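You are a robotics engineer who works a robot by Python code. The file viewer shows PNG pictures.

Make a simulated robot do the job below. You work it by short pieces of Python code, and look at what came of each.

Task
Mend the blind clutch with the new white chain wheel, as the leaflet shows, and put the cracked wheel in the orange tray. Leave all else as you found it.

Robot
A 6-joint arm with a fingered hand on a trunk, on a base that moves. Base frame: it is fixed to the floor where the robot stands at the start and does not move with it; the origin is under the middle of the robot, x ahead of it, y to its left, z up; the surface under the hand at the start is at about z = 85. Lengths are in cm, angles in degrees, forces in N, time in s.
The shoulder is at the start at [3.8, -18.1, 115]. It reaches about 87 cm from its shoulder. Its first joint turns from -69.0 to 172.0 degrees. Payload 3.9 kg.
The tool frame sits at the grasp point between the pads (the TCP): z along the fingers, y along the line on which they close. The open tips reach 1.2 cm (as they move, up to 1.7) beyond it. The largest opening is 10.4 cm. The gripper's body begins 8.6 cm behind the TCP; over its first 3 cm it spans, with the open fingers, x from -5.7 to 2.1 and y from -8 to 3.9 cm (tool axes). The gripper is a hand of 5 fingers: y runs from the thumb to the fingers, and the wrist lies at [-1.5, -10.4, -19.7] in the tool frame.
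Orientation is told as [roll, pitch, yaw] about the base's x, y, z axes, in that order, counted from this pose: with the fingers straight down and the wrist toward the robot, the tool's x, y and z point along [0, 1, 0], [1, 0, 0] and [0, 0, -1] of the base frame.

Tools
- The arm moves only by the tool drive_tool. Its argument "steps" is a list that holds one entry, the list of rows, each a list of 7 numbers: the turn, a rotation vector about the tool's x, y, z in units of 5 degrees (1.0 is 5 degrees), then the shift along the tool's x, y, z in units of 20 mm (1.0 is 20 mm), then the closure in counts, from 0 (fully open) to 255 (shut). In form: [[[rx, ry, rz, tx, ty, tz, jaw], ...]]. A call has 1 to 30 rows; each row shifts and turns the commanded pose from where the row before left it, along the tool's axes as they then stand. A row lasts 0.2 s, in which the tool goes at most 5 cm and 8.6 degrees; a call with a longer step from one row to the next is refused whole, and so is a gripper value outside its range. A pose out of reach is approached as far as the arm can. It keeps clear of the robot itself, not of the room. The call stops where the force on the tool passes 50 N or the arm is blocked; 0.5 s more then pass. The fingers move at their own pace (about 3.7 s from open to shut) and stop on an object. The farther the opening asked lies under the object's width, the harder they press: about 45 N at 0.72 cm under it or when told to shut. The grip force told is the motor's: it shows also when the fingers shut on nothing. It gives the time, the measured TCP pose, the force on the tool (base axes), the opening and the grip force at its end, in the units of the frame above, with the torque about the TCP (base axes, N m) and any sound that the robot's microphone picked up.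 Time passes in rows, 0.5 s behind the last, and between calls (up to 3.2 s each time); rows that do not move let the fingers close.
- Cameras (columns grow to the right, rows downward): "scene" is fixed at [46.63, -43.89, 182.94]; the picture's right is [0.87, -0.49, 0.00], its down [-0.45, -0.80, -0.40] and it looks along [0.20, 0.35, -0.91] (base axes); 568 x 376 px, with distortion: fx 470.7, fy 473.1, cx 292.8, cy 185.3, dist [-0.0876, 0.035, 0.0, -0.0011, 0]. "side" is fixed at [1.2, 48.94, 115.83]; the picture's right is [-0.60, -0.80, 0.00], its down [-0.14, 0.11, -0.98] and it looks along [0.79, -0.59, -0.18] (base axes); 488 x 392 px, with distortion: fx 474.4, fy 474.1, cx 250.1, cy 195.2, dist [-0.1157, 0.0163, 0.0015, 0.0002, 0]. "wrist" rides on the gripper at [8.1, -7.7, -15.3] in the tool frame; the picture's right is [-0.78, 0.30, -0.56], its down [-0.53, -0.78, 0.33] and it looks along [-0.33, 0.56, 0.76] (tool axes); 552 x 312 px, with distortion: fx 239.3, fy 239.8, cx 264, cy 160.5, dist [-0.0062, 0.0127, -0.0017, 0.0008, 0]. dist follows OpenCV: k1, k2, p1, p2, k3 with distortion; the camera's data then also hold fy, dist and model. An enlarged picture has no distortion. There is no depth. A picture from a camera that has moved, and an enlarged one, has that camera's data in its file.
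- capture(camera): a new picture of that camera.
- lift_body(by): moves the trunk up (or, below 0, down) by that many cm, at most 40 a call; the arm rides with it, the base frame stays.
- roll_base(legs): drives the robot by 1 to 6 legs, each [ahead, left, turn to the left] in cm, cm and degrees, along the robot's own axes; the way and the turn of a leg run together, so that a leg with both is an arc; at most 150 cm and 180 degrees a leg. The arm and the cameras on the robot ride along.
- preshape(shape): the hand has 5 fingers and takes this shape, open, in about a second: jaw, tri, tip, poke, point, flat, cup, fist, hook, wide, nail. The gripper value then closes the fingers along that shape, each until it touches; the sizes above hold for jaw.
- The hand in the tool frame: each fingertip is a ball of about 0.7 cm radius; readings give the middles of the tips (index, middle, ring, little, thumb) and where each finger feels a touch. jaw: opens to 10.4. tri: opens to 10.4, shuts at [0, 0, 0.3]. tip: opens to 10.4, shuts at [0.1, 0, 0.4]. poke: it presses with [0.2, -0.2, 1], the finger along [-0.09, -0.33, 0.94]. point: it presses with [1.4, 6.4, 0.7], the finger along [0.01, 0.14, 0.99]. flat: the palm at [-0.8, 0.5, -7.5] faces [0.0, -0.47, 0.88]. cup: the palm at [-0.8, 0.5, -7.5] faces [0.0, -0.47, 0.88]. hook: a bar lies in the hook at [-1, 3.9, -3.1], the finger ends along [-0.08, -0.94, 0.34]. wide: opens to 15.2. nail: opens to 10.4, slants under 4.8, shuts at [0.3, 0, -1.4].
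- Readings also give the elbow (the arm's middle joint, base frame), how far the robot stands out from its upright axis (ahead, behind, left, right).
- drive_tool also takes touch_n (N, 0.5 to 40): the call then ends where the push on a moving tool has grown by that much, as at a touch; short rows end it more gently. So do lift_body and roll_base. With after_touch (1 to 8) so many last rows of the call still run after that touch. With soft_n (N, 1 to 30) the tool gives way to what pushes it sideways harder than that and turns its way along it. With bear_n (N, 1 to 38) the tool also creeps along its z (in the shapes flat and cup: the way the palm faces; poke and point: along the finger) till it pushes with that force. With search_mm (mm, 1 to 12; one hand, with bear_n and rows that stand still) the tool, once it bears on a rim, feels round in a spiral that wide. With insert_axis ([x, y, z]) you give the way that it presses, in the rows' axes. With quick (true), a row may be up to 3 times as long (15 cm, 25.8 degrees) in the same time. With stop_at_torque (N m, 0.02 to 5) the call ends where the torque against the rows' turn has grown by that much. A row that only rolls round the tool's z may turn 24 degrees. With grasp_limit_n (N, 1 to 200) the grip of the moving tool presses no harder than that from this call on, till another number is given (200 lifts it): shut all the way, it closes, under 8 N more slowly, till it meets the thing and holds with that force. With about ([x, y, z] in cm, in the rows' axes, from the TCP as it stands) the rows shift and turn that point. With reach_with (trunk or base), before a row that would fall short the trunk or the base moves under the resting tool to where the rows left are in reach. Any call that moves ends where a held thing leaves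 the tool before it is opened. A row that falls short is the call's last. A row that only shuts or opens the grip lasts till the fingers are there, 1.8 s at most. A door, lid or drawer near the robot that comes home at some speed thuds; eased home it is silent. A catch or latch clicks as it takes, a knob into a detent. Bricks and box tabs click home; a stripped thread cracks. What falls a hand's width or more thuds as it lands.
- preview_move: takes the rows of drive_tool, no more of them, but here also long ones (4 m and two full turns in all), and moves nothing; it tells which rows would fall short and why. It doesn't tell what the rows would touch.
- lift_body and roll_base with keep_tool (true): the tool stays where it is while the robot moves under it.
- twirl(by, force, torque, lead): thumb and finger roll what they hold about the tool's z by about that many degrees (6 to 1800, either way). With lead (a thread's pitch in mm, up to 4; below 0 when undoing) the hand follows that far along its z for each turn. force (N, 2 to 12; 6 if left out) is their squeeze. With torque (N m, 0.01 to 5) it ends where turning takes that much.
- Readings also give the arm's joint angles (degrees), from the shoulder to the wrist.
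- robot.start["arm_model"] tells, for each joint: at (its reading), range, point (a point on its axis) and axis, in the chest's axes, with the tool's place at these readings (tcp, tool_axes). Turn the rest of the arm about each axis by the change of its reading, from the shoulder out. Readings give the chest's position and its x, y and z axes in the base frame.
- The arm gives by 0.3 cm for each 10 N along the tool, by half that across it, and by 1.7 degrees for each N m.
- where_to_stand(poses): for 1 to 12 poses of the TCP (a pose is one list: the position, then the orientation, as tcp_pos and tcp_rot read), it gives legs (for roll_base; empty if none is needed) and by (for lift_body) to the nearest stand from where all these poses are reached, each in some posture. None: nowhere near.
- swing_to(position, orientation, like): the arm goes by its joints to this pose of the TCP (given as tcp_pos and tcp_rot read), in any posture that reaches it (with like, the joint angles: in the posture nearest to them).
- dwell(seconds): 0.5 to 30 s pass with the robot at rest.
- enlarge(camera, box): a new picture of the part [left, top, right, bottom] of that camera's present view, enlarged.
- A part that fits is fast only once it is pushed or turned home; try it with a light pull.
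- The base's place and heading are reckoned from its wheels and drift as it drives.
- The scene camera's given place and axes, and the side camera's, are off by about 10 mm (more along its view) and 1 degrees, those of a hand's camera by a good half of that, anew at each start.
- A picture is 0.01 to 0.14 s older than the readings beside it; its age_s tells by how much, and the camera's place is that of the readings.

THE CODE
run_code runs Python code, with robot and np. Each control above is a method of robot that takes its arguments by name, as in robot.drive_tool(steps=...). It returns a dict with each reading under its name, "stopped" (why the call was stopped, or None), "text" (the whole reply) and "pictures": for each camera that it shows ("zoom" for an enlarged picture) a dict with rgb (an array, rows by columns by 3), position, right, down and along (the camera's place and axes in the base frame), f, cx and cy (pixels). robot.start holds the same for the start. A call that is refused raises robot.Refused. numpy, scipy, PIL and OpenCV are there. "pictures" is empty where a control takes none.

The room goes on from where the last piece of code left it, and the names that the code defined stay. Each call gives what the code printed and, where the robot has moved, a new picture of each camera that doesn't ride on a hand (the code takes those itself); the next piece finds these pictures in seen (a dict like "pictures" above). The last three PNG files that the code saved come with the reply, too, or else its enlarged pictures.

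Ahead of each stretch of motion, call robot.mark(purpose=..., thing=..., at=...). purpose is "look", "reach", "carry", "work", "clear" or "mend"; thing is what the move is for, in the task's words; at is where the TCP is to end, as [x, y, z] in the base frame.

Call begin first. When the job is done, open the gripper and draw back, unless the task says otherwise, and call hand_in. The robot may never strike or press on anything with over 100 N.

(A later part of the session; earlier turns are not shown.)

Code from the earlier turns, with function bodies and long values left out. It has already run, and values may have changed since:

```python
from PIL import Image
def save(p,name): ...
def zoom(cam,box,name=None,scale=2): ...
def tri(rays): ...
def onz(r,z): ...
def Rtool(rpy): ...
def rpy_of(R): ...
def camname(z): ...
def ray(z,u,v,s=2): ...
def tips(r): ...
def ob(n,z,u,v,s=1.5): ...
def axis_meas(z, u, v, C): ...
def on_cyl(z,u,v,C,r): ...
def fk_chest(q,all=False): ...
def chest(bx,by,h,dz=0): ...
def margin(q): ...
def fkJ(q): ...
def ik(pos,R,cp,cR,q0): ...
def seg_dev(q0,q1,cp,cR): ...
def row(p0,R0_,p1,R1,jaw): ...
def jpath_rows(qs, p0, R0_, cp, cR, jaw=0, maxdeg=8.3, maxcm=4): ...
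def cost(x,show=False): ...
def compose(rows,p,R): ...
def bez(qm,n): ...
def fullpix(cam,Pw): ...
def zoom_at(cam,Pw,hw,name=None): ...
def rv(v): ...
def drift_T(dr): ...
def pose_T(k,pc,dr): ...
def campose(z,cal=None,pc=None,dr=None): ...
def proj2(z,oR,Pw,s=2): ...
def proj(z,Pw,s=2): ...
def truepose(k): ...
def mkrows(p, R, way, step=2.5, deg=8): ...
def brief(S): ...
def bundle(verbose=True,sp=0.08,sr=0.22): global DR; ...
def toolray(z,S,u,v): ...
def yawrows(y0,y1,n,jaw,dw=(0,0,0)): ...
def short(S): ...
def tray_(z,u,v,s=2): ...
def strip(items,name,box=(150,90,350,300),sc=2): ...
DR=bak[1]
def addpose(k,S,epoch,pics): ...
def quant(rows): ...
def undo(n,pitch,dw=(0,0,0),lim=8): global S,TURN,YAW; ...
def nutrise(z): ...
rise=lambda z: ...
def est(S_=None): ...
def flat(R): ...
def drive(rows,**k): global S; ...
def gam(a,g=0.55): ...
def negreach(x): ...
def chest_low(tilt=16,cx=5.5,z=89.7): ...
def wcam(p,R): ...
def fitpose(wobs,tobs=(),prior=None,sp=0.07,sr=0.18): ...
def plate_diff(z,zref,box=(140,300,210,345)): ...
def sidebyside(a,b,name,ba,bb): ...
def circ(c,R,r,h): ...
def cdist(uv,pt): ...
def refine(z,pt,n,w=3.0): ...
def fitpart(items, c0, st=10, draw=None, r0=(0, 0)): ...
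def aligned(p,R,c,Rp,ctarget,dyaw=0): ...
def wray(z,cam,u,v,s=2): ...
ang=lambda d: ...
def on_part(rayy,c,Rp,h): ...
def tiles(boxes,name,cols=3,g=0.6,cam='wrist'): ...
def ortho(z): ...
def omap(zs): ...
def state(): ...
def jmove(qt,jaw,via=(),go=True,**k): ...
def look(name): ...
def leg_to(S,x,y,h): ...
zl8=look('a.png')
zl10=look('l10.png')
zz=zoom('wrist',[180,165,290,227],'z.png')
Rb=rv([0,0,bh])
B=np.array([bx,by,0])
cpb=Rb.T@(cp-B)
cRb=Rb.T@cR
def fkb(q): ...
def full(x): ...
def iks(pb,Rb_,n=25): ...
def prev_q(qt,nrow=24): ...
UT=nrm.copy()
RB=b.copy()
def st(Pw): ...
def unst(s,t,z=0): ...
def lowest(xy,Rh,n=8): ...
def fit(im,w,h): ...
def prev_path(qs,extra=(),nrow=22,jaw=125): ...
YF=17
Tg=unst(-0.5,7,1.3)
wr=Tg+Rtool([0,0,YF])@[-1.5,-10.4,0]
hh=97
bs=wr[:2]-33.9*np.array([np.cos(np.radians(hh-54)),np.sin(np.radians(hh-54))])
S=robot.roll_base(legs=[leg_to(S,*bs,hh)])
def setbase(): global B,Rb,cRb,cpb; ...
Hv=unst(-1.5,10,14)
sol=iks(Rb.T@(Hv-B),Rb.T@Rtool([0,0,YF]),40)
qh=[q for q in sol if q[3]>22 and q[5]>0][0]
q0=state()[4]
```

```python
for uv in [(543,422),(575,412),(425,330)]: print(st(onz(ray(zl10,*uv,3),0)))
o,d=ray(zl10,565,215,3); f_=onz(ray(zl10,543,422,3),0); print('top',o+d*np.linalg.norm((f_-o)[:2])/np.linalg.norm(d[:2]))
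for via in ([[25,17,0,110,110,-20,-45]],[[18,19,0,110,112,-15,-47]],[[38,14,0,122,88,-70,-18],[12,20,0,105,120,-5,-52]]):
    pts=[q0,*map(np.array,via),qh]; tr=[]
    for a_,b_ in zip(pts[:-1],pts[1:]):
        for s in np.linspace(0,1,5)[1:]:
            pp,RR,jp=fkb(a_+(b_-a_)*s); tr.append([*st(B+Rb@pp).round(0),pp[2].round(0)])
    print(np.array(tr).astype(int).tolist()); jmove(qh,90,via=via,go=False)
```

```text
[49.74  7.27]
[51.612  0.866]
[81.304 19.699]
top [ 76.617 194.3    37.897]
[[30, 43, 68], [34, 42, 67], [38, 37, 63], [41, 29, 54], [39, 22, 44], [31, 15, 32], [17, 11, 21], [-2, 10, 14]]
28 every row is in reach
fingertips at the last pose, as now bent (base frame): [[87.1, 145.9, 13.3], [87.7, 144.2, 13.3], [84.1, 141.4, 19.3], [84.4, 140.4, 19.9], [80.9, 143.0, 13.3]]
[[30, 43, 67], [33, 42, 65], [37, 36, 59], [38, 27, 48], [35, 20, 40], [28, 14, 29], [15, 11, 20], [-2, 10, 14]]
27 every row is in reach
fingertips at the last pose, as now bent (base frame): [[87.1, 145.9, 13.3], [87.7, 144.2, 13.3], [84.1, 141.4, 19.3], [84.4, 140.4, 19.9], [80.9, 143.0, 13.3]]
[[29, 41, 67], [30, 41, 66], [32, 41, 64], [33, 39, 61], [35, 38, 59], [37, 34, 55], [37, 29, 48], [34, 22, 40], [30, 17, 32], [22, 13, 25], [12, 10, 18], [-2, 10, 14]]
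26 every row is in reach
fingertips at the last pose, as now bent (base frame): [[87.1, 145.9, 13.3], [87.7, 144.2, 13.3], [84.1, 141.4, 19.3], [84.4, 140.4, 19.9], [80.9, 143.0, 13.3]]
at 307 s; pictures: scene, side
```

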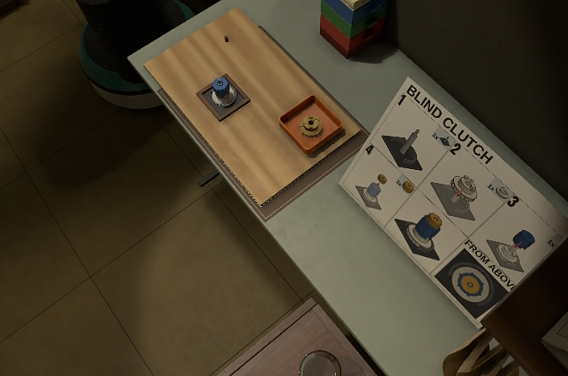

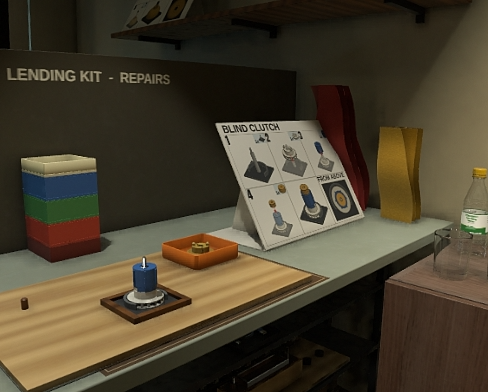

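```python
VIA=[[38,14,0,122,88,-70,-18],[12,20,0,105,120,-5,-52]]
robot.mark(purpose='mend',thing='fallen brass nut',at=[float(x) for x in Hv])
jmove(qh,90,via=VIA); print(S['text'])
zl12=look('l12.png')
```

```text
26 every row is in reach
fingertips at the last pose, as now bent (base frame): [[87.1, 145.9, 13.3], [87.7, 144.2, 13.3], [84.1, 141.4, 19.3], [84.4, 140.4, 19.9], [80.9, 143.0, 13.3]]
clock: 313.4
tcp_pos: [84.13, 143.96, 13.76]
tcp_rot: [0.0, -0.1, 17.0]
ft_force: [0.2, 0.1, -0.2]
moment: [0.02, -0.01, 0.02]
width: 6.98
gripper_force: 0.2
fingertips: [[0.93, 3.97, 0.39], [-0.86, 4.16, 0.38], [-2.53, -0.82, -5.62], [-3.68, -0.83, -6.2], [-0.06, -4.06, 0.43]]
joint angles: [-3.9, 18.5, 0.0, 90.7, 153.6, 57.6, -74.7]
joints allow a turn about the tool's z of: [30.0, -60.0]
clock: 313.4
tcp_pos: [84.13, 143.96, 13.76]
tcp_rot: [0.0, -0.1, 17.0]
ft_force: [0.2, 0.1, -0.2]
moment: [0.02, -0.01, 0.02]
width: 6.98
gripper_force: 0.2
shape: tri
fingertips: [[0.93, 3.97, 0.39], [-0.86, 4.16, 0.38], [-2.53, -0.82, -5.62], [-3.68, -0.83, -6.2], [-0.06, -4.06, 0.43]]
joint angles: [-3.9, 18.5, 0.0, 90.7, 153.6, 57.6, -74.7]
elbow: [80.3, 118.81, 56.86]
joints allow a turn about the tool's z of: [30.0, -60.0]
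trunk travel left (down, up): [0.0, 45.7]
robot x, y, heading: [51.94, 117.05, 96.5]
stands out: [34.7, 30.5, 28.6, 42.5]
chest position: [50.73, 127.62, 86.03]
chest axes: [[-0.0989, 0.8522, -0.5138], [-0.9935, -0.1137, 0.0027], [-0.0562, 0.5107, 0.8579]]
at 313 s; pictures: scene, side, l12.png
```

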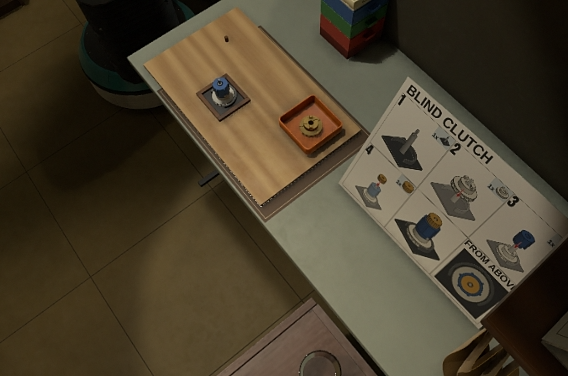

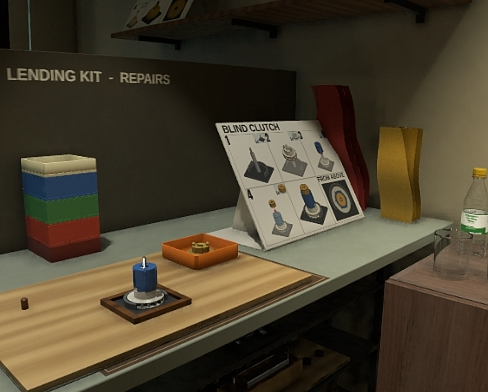

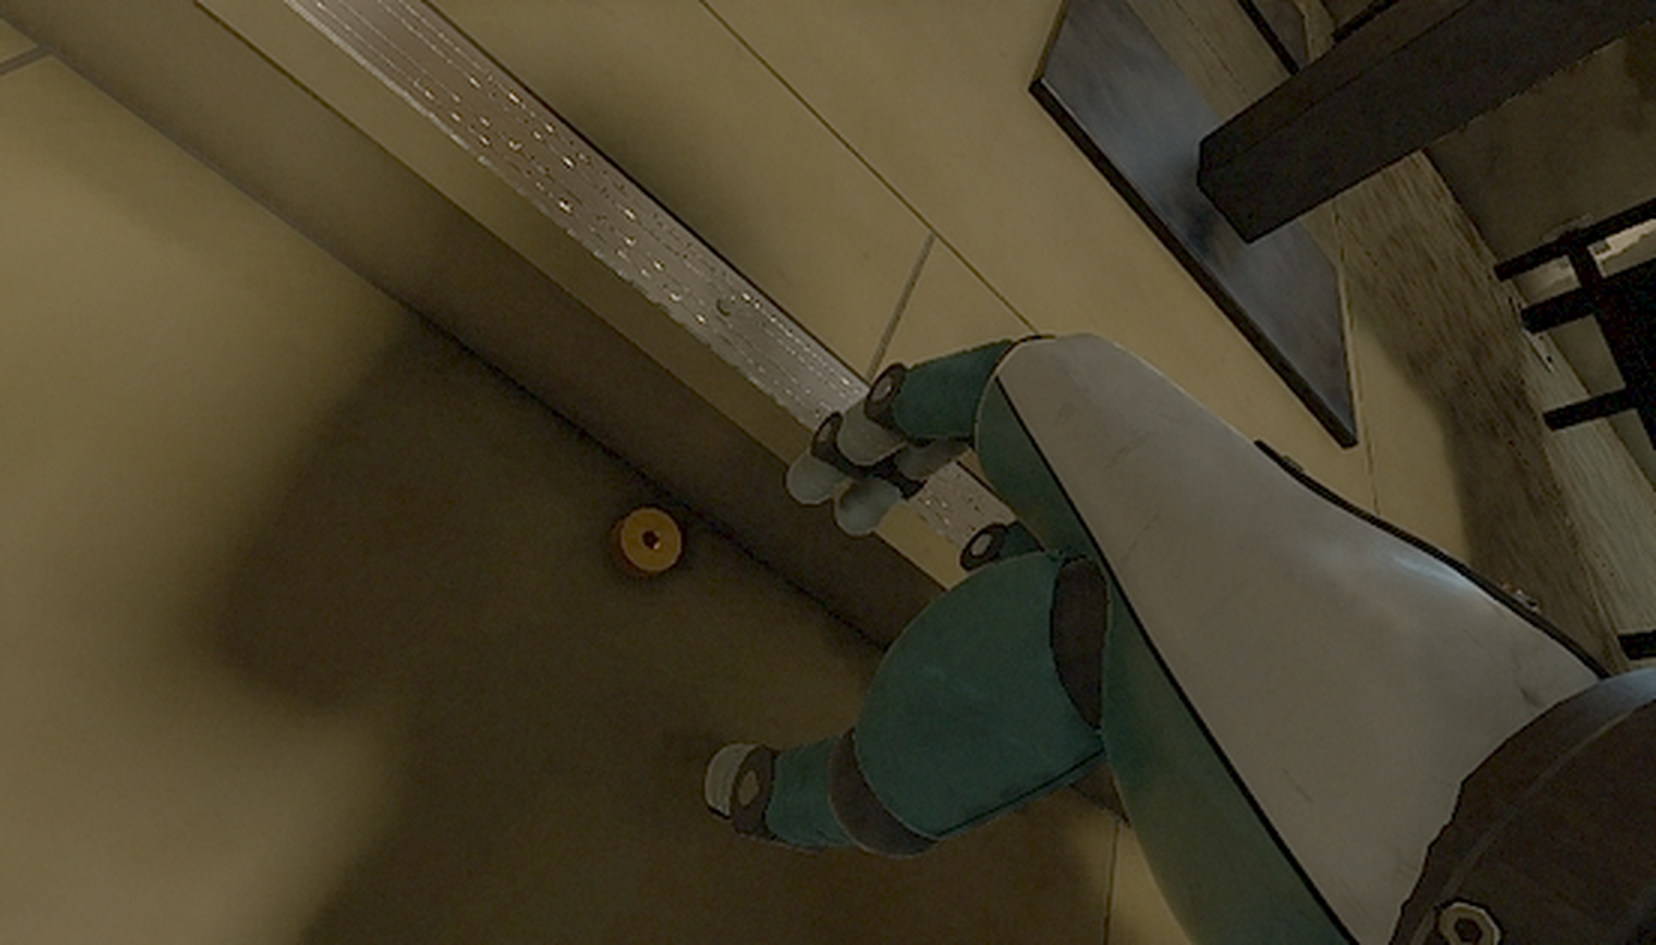

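```python
DR_bench=np.array(DR).copy(); DR=np.array([0,0,0.0])
pe,Re=est(); cam12=wcam(pe,Re); print(pe,rpy_of(Re))
zn1=zoom('wrist',[170,153,262,205]); Image.fromarray(gam(zn1['rgb'],0.5)).resize((zn1['rgb'].shape[1]*2,zn1['rgb'].shape[0]*2),Image.LANCZOS).save('a.png')
# old view in old step coordinates
def tz(r): 
    o,d=r; return np.array([(o-RB)@UT,o[2]]),np.array([d@UT,d[2]])
old={k:[tz(ray(zz,*uv)) for uv in uvs] for k,uvs in dict(low=[(385,0),(765,628)],top=[(417,0),(808,628)]).items()}
a=onz(wray(zl12,cam12,50,50,3),0); b=onz(wray(zl12,cam12,880,645,3),0); n=onz(wray(zl12,cam12,651,540,3),1.33)
NUT=n.copy(); US=(a-b)/np.linalg.norm(a-b); UT=np.array([-US[1],US[0],0]); RB=b.copy()
print(n,st(n),np.degrees(np.arctan2(US[1],US[0])))
new={k:[tz(wray(zl12,cam12,*uv,3)) for uv in uvs] for k,uvs in dict(low=[(195,0),(780,457)],top=[(287,0),(812,430)]).items()}
for k in old:
    for (o1,d1),(o2,d2) in zip(old[k],new[k]):
        l=np.linalg.solve(np.array([d1,-d2]).T,o2-o1); print(k,o1+l[0]*d1)
```

```text
[ 84.143 143.973  13.726] [ 0.034 -0.02  17.013]
[ 89.043 146.908   1.33 ] [0.    3.086] 103.19448541814862
low [1.399 9.192]
low [ 2.235 10.268]
top [ 1.531 11.714]
top [ 1.401 11.413]
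at 313 s; pictures: a.png
```

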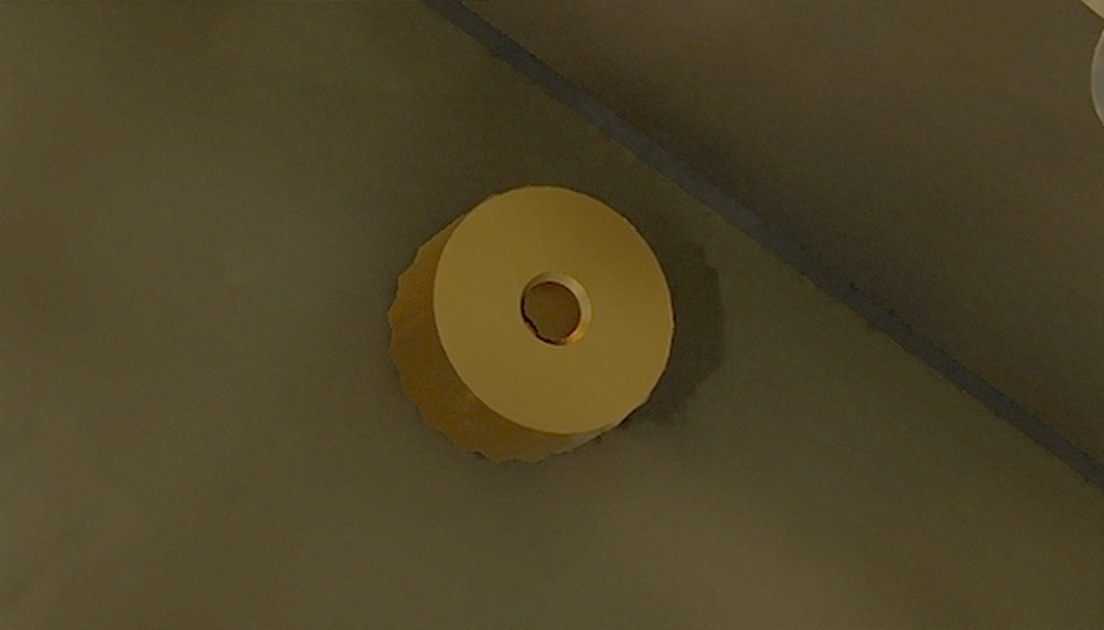

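```python
for nm,uv,x in [('PIP',(885,392),1.8),('DIP',(827,437),1.6),('knuckle',(1020,338),1.6),('knuckle2',(1085,333),1.4),('hand',(1180,390),1.0),('PIP back',(890,364),1.3)]:
    o,d=tray_(zl12,(uv[0]+0.5)*2/3-0.5,(uv[1]+0.5)*2/3-0.5); print(nm,(o+d*(x-o[0])/d[0]).round(2))
rim=[(540,185),(674,320),(570,433),(434,295),(466,214),(635,228),(645,402),(475,390)]
pts=np.array([onz(wray(zn1,cam12,*uv),1.33) for uv in rim]); A_=np.c_[2*pts[:,:2],np.ones(len(pts))]; x=np.linalg.lstsq(A_,(pts[:,:2]**2).sum(1),rcond=None)[0]; print(x[:2],2*np.sqrt(x[2]+x[0]**2+x[1]**2))
def Rf(yaw,tilt=0): return Rtool([0,0,yaw])@rv([tilt,0,0])
def wr_r(p,R): w=Rb.T@(p+R@[-1.5,-10.4,-19.7]-B); return round(float(np.hypot(*w[:2])),2),round(float(np.degrees(np.arctan2(w[1],w[0]))),1),round(float(w[2]),2)
for tl in (-4,0,4): print(tl,wr_r(unst(0,9,3.5),Rf(12,tl)))
p,R,cp,cR,q0=state()
```

```text
PIP [ 1.8   4.47 -3.69]
DIP [ 1.6   4.49 -1.04]
knuckle [ 1.6   3.7  -7.78]
knuckle2 [ 1.4   3.03 -9.16]
hand [  1.     1.05 -10.67]
PIP back [ 1.3   6.61 -2.57]
[ 89.137 146.891] 2.7435859253493153
-4 (31.79, -46.0, 22.43)
0 (32.86, -47.4, 23.2)
4 (33.98, -48.9, 23.88)
at 313 s; pictures: none, as the robot has not moved
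```

```python
NUT=np.array([89.137,146.891,1.33]); print(st(NUT))
rows=mkrows(p,R,[(unst(-0.6,9.5,9),Rf(13,3),90,1.5),(unst(-0.1,9,4),Rf(11,3),90,1.5),(unst(0.1,8.3,3.3),Rf(10,1),0,0.2)])
print(len(rows),robot.preview_move(steps=[quant(rows)])['text'])
if robot.preview_move(steps=[quant(rows)])['text'].startswith('every'):
    robot.mark(purpose='mend',thing='fallen brass nut',at=[float(x) for x in unst(0.1,8.3,3.3)])
    drive(rows,touch_n=4)
def wz(name,box=[160,95,400,231],g=0.5):
    z=zoom('wrist',box); Image.fromarray(gam(z['rgb'],g)).resize((z['rgb'].shape[1]*2,z['rgb'].shape[0]*2),Image.LANCZOS).save(name); return z
zl13=look('l13.png'); zn2=wz('a.png')
```

```text
[0.    2.998]
14 every row is in reach
fingertips at the last pose, as now bent (base frame): [[87.7, 147.4, 2.7], [88.1, 145.7, 2.7], [83.7, 143.3, 8.8], [83.9, 142.2, 9.4], [79.9, 145.1, 2.9]]
clock: 319.1
tcp_pos: [83.9, 145.96, 3.18]
tcp_rot: [-0.2, 1.3, 9.7]
ft_force: [0.6, 0.3, -0.5]
moment: [-0.03, -0.01, -0.01]
width: 10.4
gripper_force: 0.0
fingertips: [[0.88, 5.94, 0.3], [-0.9, 5.93, 0.51], [-2.53, -0.82, -5.62], [-3.68, -0.83, -6.2], [0.05, -6.08, 0.23]]
joint angles: [18.0, 12.1, 0.0, 50.9, 143.7, 43.6, -62.6]
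joints allow a turn about the tool's z of: [50.0, -10.0]
at 319 s; pictures: scene, side, l13.png, a.png
```

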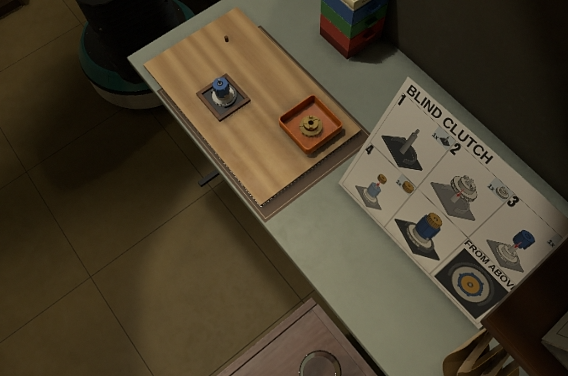

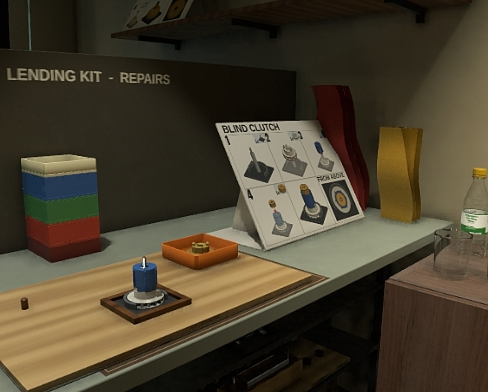

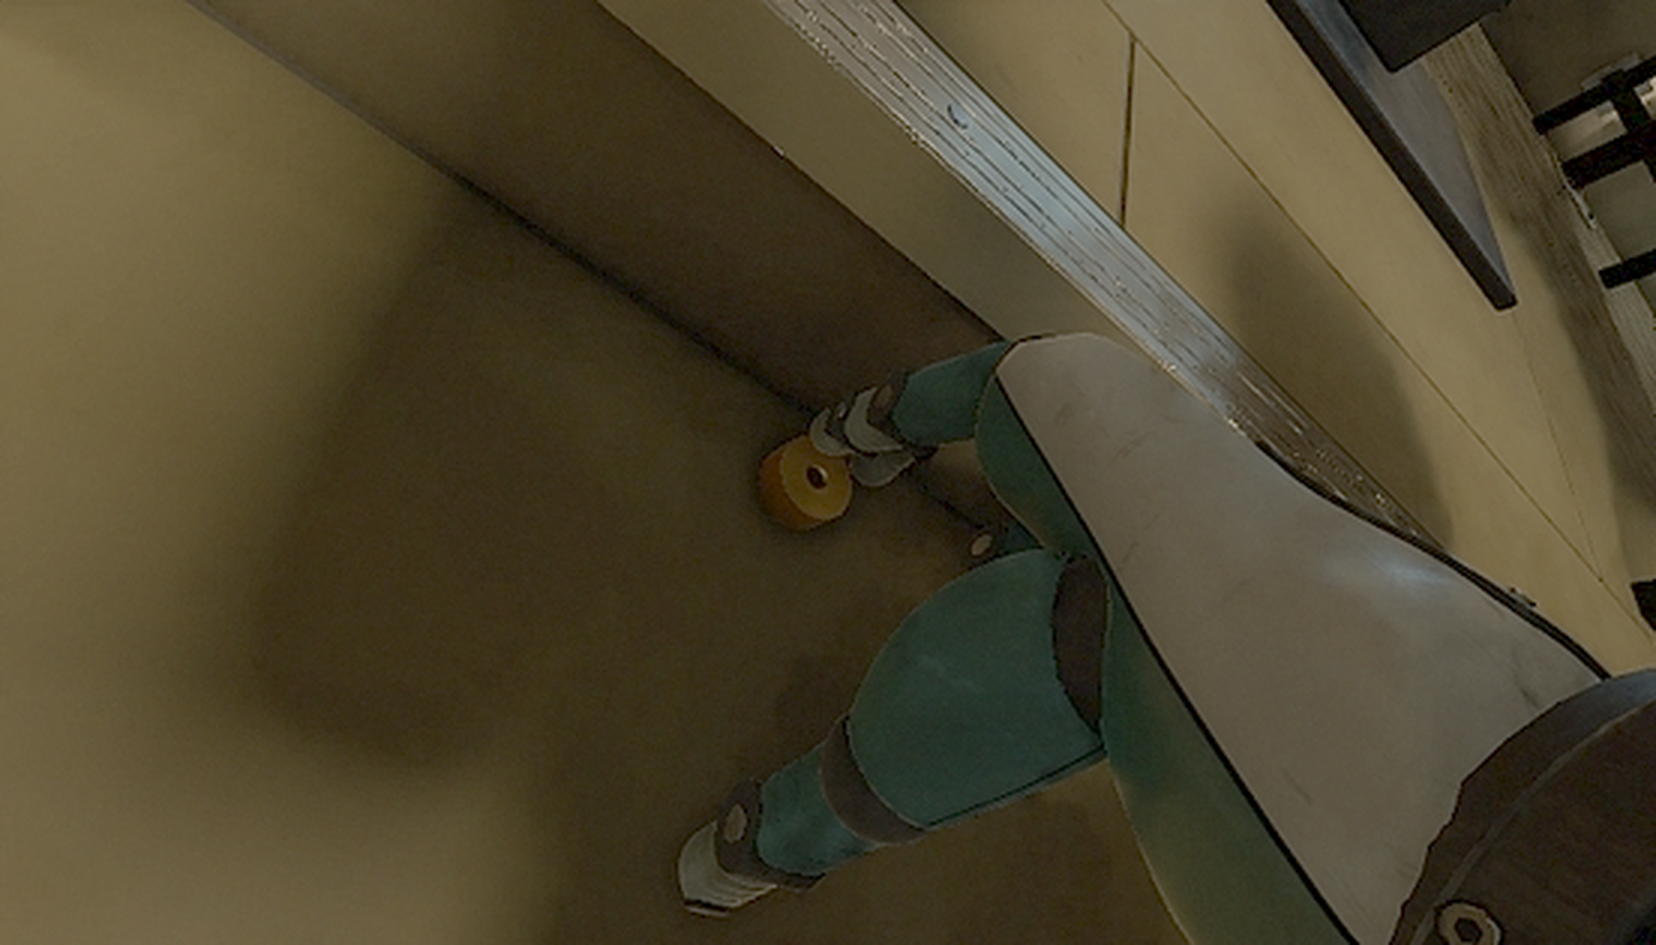

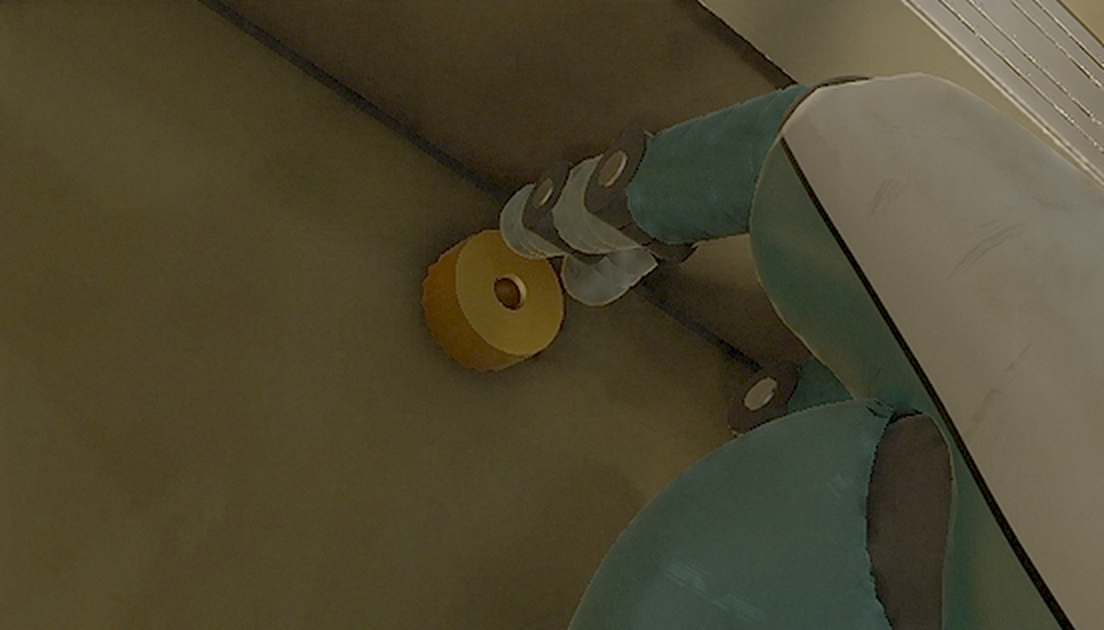

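```python
pe,Re=est(); cam13=wcam(pe,Re); print(pe,rpy_of(Re))
n2=onz(wray(zn2,cam13,510,291),1.33); print('nut',n2,'tool',Re.T@(n2-pe), tri([wray(zn2,cam13,510,291),wray(zn1,cam12,556,308)]))
for uv in [(200,0),(222,0),(500,198),(750,365)]:
    w=onz(wray(zn2,cam13,*uv),0); print('riser',st(w).round(2),(Re.T@(w-pe)).round(2))
new3={k:[tz(wray(zl13,cam13,*uv,3)) for uv in uvs] for k,uvs in dict(low=[(598,0),(990,328)],top=[(765,0),(1150,355)]).items()}
for k in new:
    for (o1,d1),(o2,d2) in zip(new3[k],new[k]):
        l=np.linalg.solve(np.array([d1,-d2]).T,o2-o1); print(k,o1+l[0]*d1)
for nm,uv,x in [('PIP',(613,168),1.8),('DIP',(543,192),1.6),('tip',(533,222),0.88),('mid',(596,272),-0.9)]:
    o,d=tray_(zn2,*uv); print(nm,(o+d*(x-o[0])/d[0]).round(2))
for t in S['fingertips']: w=pe+Re@t; print(st(w).round(2),w[2].round(2))
```

```text
[ 83.975 145.925   3.165] [-0.2    1.287  9.746]
nut [ 89.094 146.957   1.33 ] tool [0.157 5.26  1.717] (array([ 89.228, 146.886,   1.146]), [0.01, 0.01])
riser [8.06 0.09] [8.31 7.74 2.96]
riser [ 7.7  -0.23] [7.97 8.08 2.96]
riser [0.33 0.06] [0.6  8.23 2.98]
riser [-7.85  0.09] [-7.57  8.69  3.  ]
low [0.299 7.758]
low [0.072 7.448]
top [ 0.06  10.027]
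top [0.177 9.997]
PIP [ 1.8   4.31 -3.75]
DIP [ 1.6   5.35 -1.19]
tip [0.88 5.91 0.29]
mid [-0.9   5.93  0.41]
[0.76 2.27] 2.73
[-1.02  2.39] 2.53
[-2.23  9.09] 8.81
[-3.37  9.15] 9.4
[ 0.65 14.31] 3.07
at 319 s; pictures: none, as the robot has not moved
```

```python
NUT=np.array([89.12,146.93,1.33]); Rg=Rf(13,0.5)
Tg=NUT-Rg@[0,3.93,0]; Tg[2]=1.6; print(Tg,st(Tg),wr_r(Tg,Rg))
rows=mkrows(pe,Re,[(Tg+[0,0,1.2],Rg,0,0.4),(Tg,Rg,0,0.3)])
pv=robot.preview_move(steps=[quant(rows+[[0,0,0,0,0,0.1,0]]*5)])['text']; print(len(rows),pv)
```

```text
[ 85.291 146.046   1.6  ] [0.013 6.935] (34.62, -49.9, 21.39)
8 every row is in reach
fingertips at the last pose, as now bent (base frame): [[90.8, 148.1, 0.3], [91.2, 146.5, 0.2], [85.1, 143.4, 6.3], [85.4, 142.3, 6.8], [79.4, 144.6, 0.5]]
at 319 s; pictures: scene, side
```

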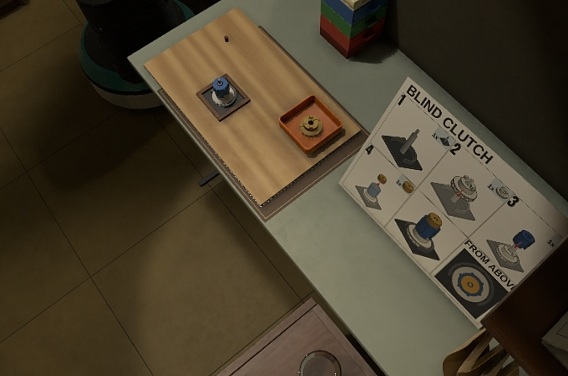

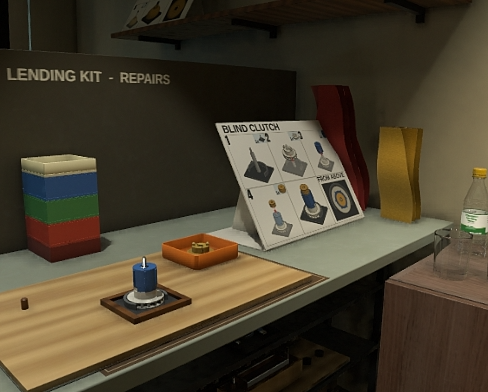

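```python
robot.mark(purpose='mend',thing='fallen brass nut',at=[float(x) for x in Tg])
drive(rows,touch_n=3); print(S['stopped'])
zn3=wz('a.png',[160,110,400,246])
```

```text
clock: 320.7
tcp_pos: [85.13, 146.06, 2.85]
tcp_rot: [0.2, 0.3, 12.8]
ft_force: [-3.2, -1.0, 0.6]
moment: [0.0, -0.01, -0.03]
width: 10.34
gripper_force: 0.1
fingertips: [[0.88, 5.94, 0.3], [-0.92, 5.71, 0.41], [-2.53, -0.82, -5.62], [-3.68, -0.83, -6.2], [0.05, -6.08, 0.23]]
touch: [-, [-0.87, 7.11, -1.19], -, -, -]
joint angles: [18.8, 12.5, 0.0, 48.0, 140.1, 40.4, -61.4]
joints allow a turn about the tool's z of: [40.0, -50.0]
stopped in row 5: the force on the tool changed by as much as was asked; the commanded pose now lies on the row's line, as far along as the tool got
stopped in row 5: the force on the tool changed by as much as was asked; the commanded pose now lies on the row's line, as far along as the tool got
at 321 s; pictures: scene, side, a.png
```

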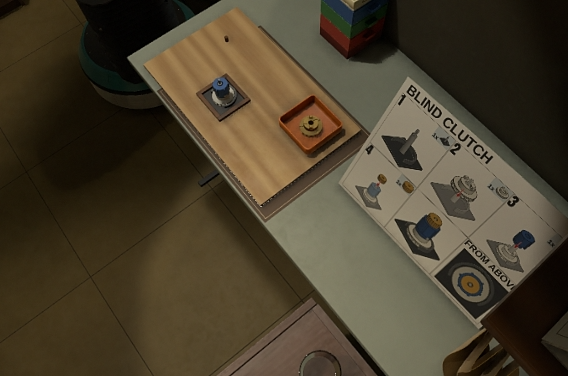

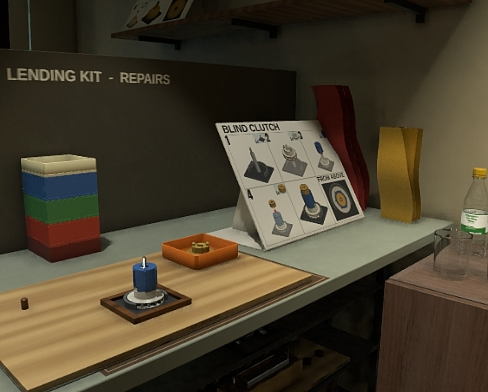

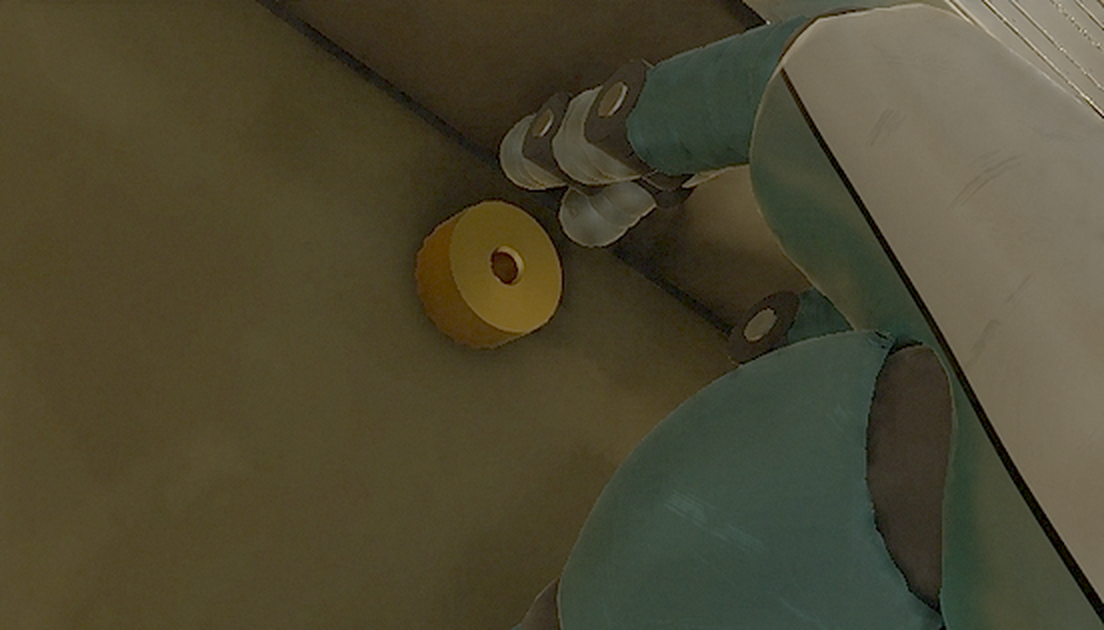

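```python
pe,Re=est(); cam=wcam(pe,Re); n3=onz(wray(zn3,cam,507,265),1.33); print(pe,Re.T@(n3-pe))
rows=[[0,0,0,0,-0.08,0.06,0]]+[[0,0,0,0,0,0.06,0]]*5
drive(rows,touch_n=4); print(S['stopped'])
zn4=wz('a.png',[200,115,340,194])
```

```text
[ 85.122 146.015   2.804] [0.022 4.136 1.45 ]
clock: 322.1
tcp_pos: [84.8, 145.9, 2.68]
tcp_rot: [0.1, 0.2, 12.8]
ft_force: [-4.3, -0.9, -0.1]
moment: [0.01, 0.01, -0.03]
width: 10.4
gripper_force: 0.0
fingertips: [[0.88, 5.94, 0.3], [-0.78, 5.98, 0.39], [-2.53, -0.82, -5.62], [-3.68, -0.83, -6.2], [0.05, -6.08, 0.23]]
touch: [-, [-0.81, 7.25, -1.31], -, -, -]
joint angles: [19.3, 12.2, 0.0, 47.0, 139.1, 40.2, -60.7]
joints allow a turn about the tool's z of: [40.0, -50.0]
stopped in row 4: the force on the tool changed by as much as was asked; the commanded pose now lies on the row's line, as far along as the tool got
stopped in row 4: the force on the tool changed by as much as was asked; the commanded pose now lies on the row's line, as far along as the tool got
at 322 s; pictures: scene, side, a.png
```

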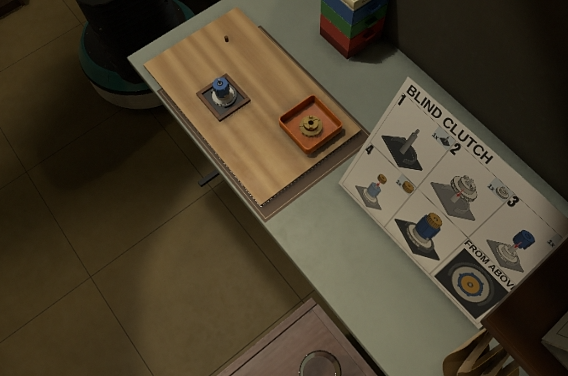

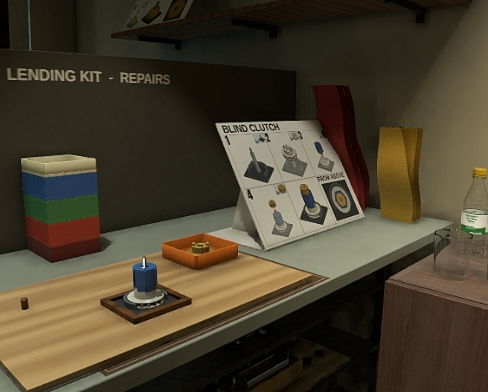

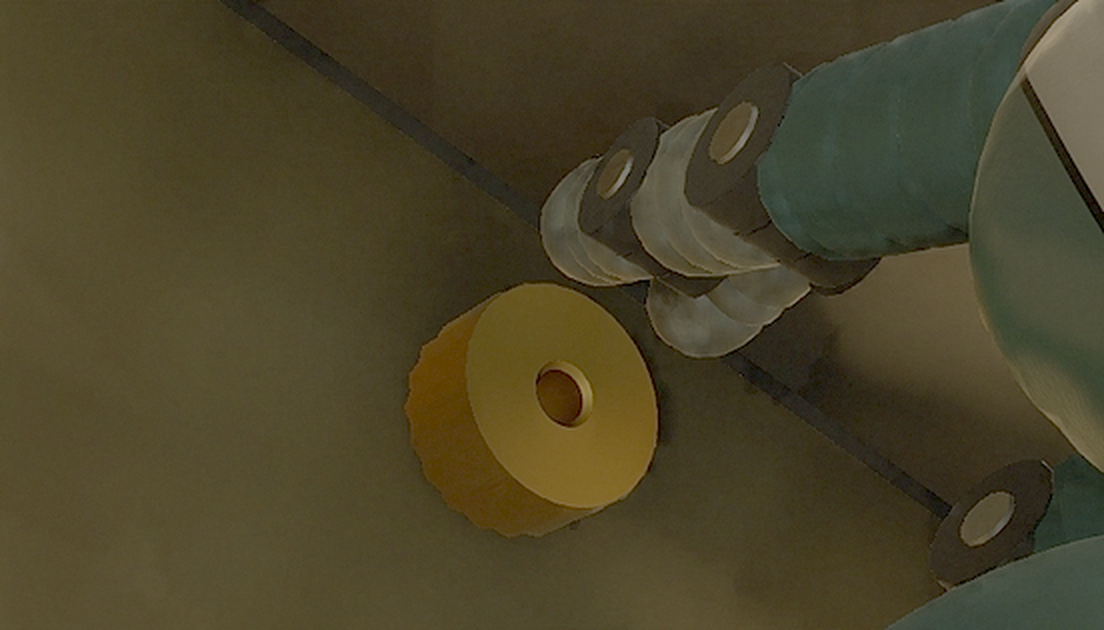

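```python
pe,Re=est(); cam=wcam(pe,Re); n4=onz(wray(zn4,cam,565,394),1.33); print(pe,n4,Re.T@(n4-pe))
for uv in [(222,0),(245,0),(540,228),(945,518)]:
    w=onz(wray(zn4,cam,*uv),0); print('riser',st(w).round(2),(Re.T@(w-pe)).round(2))
DIP=np.array([-0.85,6.55,-1.3]); t0=st(pe+Re@DIP)[1]; print('dip t',t0,'nut',st(n4))
NUT=n4.copy()
for yaw,sd in [(13,-0.85),(3,-1.7),(-3,-1.9),(-8,-2.0)]:
    Rg=Rf(yaw,0); pg=unst(sd,t0+0.05,0)-Rg@DIP; pg[2]=1.75
    tips=[pg+Rg@t-NUT for t in ([0.88,5.94,0.3],[-0.9,5.93,0.45])]
    rows=mkrows(pe,Re,[(pg+[0,0,0.9],Rg,0,0.6),(pg,Rg,0,0.2)],deg=4)
    print(yaw,wr_r(pg,Rg),[(round(t@US,2),round(t@UT,2),round(np.hypot(*t[:2]),2)) for t in tips],robot.preview_move(steps=[quant(rows)])['text'].split('\n')[0][:100])
```

```text
[ 84.794 145.857   2.601] [ 89.013 146.876   1.33 ] [0.056 4.346 1.249]
riser [5.38 0.22] [5.48 7.22 2.57]
riser [5.14 0.01] [5.24 7.43 2.57]
riser [0.44 0.23] [0.54 7.24 2.57]
riser [-7.04  0.25] [-6.94  7.27  2.56]
dip t 0.91162399330488 nut [-0.028  3.122]
13 (33.99, -49.2, 21.45) [(np.float64(0.88), np.float64(-1.56), np.float64(1.79)), (np.float64(-0.9), np.float64(-1.54), np.float64(1.78))] every row is in reach
3 (35.34, -46.5, 21.45) [(np.float64(0.11), np.float64(-1.87), np.float64(1.87)), (np.float64(-1.64), np.float64(-1.54), np.float64(2.25))] every row is in reach
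-3 (36.55, -44.9, 21.45) [(np.float64(-0.07), np.float64(-2.06), np.float64(2.06)), (np.float64(-1.78), np.float64(-1.55), np.float64(2.36))] every row is in reach
-8 (37.71, -43.7, 21.45) [(np.float64(-0.17), np.float64(-2.22), np.float64(2.22)), (np.float64(-1.82), np.float64(-1.56), np.float64(2.4))] every row is in reach
at 322 s; pictures: scene, side
```

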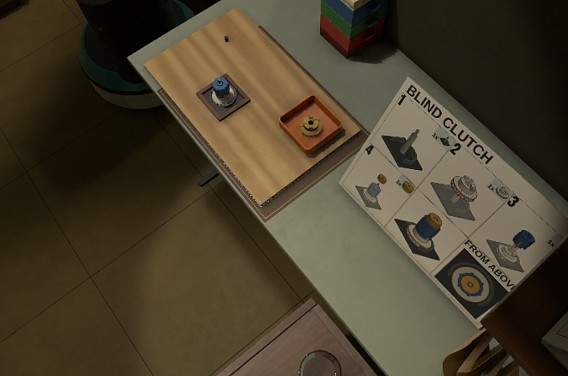

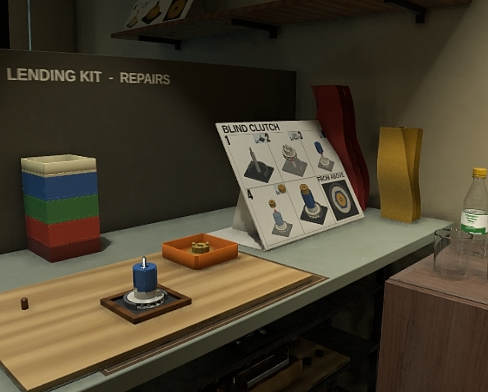

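```python
Rg=Rf(-5.5,0); pg=unst(-1.62,t0+0.1,0)-Rg@DIP; pg[2]=1.85
rows=mkrows(pe,Re,[(pe+UT*0.16,None,0,0.6),(pg+[0,0,0.7]+UT*0.08,Rg,0,0.4),(pg,Rg,0,0.2)],deg=3.5)
drive(rows,touch_n=7); print(S['stopped'])
zn5=wz('a.png',[200,115,340,194]); pe,Re=est(); print(pe,pg)
```

```text
clock: 324.8
tcp_pos: [85.23, 147.4, 1.84]
tcp_rot: [-0.2, -0.1, -5.3]
ft_force: [-3.7, -1.6, 2.1]
moment: [-0.01, -0.21, -0.14]
width: 10.4
gripper_force: 0.0
fingertips: [[0.88, 5.94, 0.3], [-0.86, 5.87, 0.41], [-2.53, -0.82, -5.62], [-3.68, -0.83, -6.2], [0.05, -6.08, 0.23]]
touch: [-, [-0.73, 7.31, -1.21], -, -, -]
joint angles: [31.6, 11.8, 0.0, 29.7, 143.4, 44.5, -49.6]
joints allow a turn about the tool's z of: [0.0, -60.0]
None
[ 85.213 147.387   1.84 ] [ 84.999 147.255   1.85 ]
at 325 s; pictures: scene, side, a.png
```

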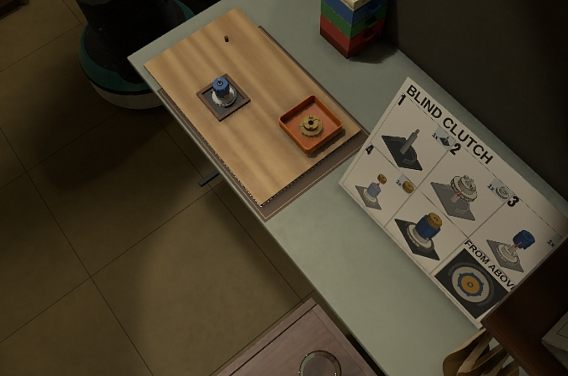

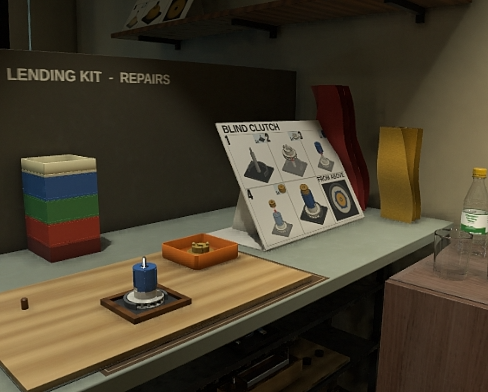

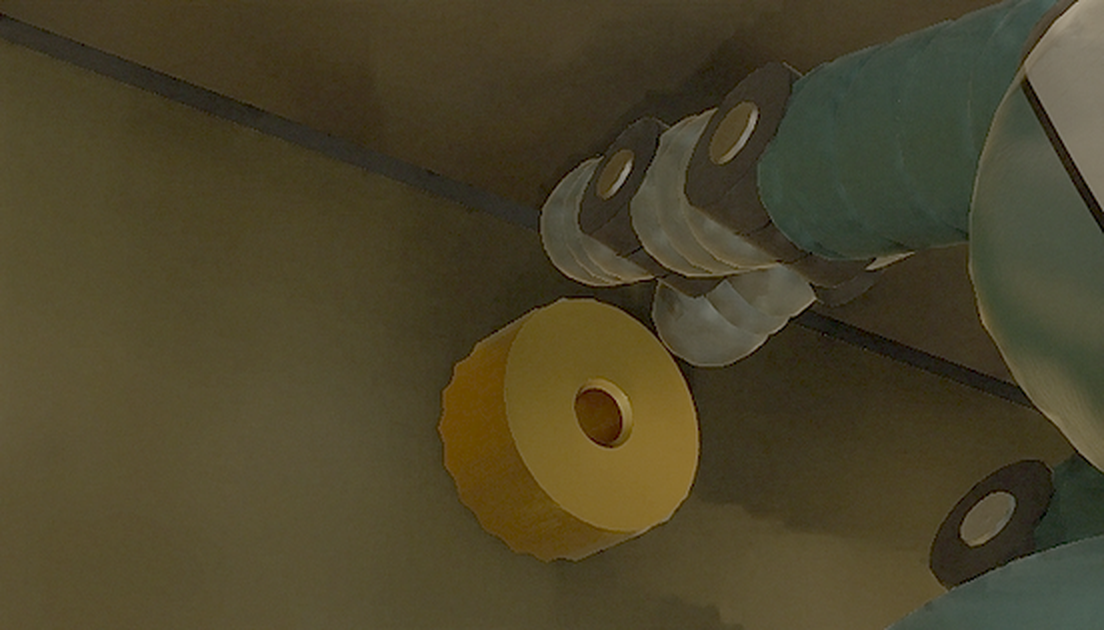

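```python
cam=wcam(pe,Re); n5=onz(wray(zn5,cam,604,412),1.33); nt=Re.T@(n5-pe); print(n5,nt,st(n5))
way=[]
for yaw,dt,z_ in [(-4,0.35,1.8),(1,0.6,1.75),(7,0.75,1.7),(13,0.9,1.65),(13,0.7,1.5)]:
    Rg=Rf(yaw,0); pg=n5+UT*dt+US*dt*0.15-Rg@[nt[0],nt[1],0]; pg[2]=z_; way.append((pg,Rg,0,0.4))
print(wr_r(pg,Rg))
rows=mkrows(pe,Re,way,deg=3.5); pv=robot.preview_move(steps=[quant(rows)])['text']; print(len(rows),pv)
if pv.startswith('every'): drive(rows)
zn6=wz('a.png',[190,120,380,300]); pe,Re=est(); print(pe,pg)
```

```text
[ 89.103 146.913   1.33 ] [-0.114  3.918  0.513] [0.015 3.025]
(34.01, -48.7, 21.2)
8 every row is in reach
fingertips at the last pose, as now bent (base frame): [[90.2, 148.2, 1.3], [90.6, 146.5, 1.2], [84.5, 143.4, 7.1], [84.7, 142.3, 7.7], [78.8, 144.7, 1.3]]
clock: 327.0
tcp_pos: [84.57, 146.14, 1.5]
tcp_rot: [0.0, 0.0, 13.4]
ft_force: [0.5, -0.3, 0.4]
moment: [0.01, 0.03, 0.05]
width: 10.41
gripper_force: 0.0
fingertips: [[0.88, 5.94, 0.3], [-0.83, 5.99, 0.4], [-2.53, -0.82, -5.62], [-3.68, -0.83, -6.2], [0.05, -6.08, 0.23]]
joint angles: [23.4, 11.1, 0.0, 39.2, 134.0, 37.2, -56.3]
joints allow a turn about the tool's z of: [20.0, -10.0]
[ 84.561 146.132   1.458] [ 84.555 146.085   1.5  ]
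at 327 s; pictures: scene, side, a.png
```

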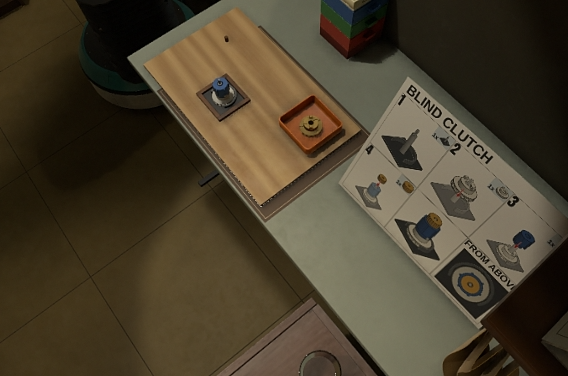

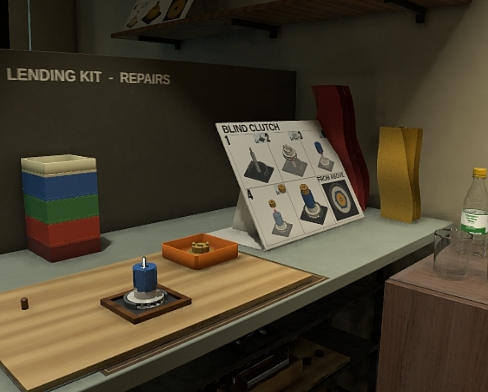

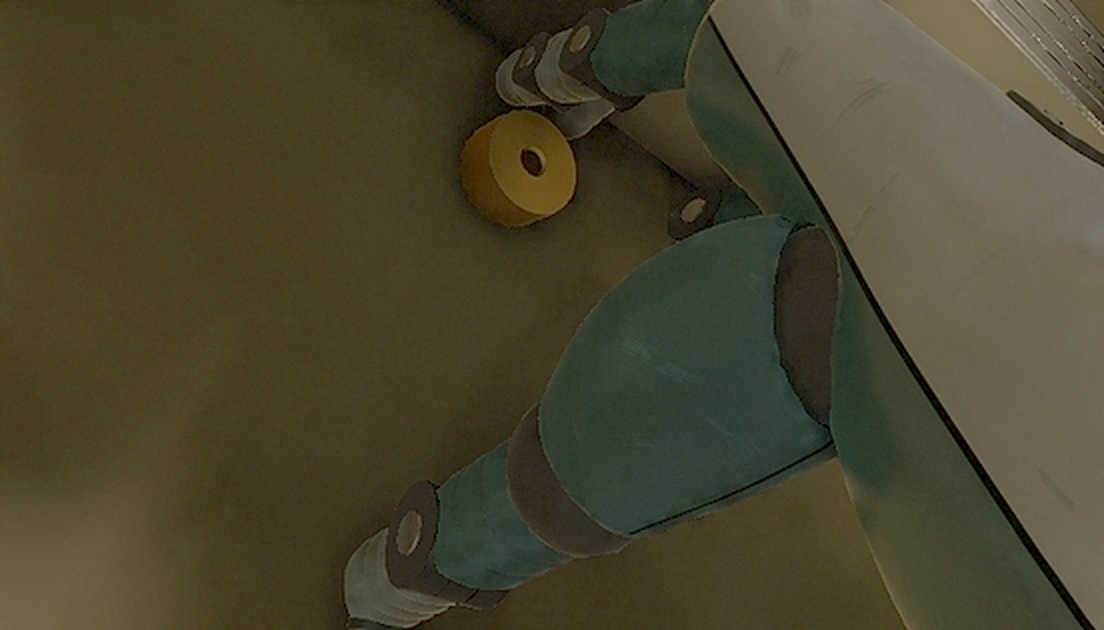

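```python
rows=[[0,0,0,0,0,0,j] for j in np.linspace(12,158,14).round()]
drive(rows); print(S['stopped'])
zn7=wz('a.png',[180,150,380,270]); pe,Re=est(); print(pe)
```

```text
clock: 332.3
tcp_pos: [84.59, 146.01, 1.67]
tcp_rot: [0.0, 0.0, 13.4]
ft_force: [-0.1, 0.4, 0.4]
mean force: [0.22, -0.01, 0.05]
moment: [0.02, -0.02, -0.03]
width: 3.69
gripper_force: 0.0
fingertips: [[0.89, 2.56, 0.43], [-0.82, 2.74, 0.38], [-2.45, -0.74, -5.61], [-3.68, -0.83, -6.2], [-0.02, -2.67, 0.28]]
joint angles: [23.5, 11.1, 0.0, 39.0, 133.8, 37.1, -56.2]
joints allow a turn about the tool's z of: [20.0, -10.0]
None
[ 84.631 146.032   1.61 ]
at 332 s; pictures: scene, side, a.png
```

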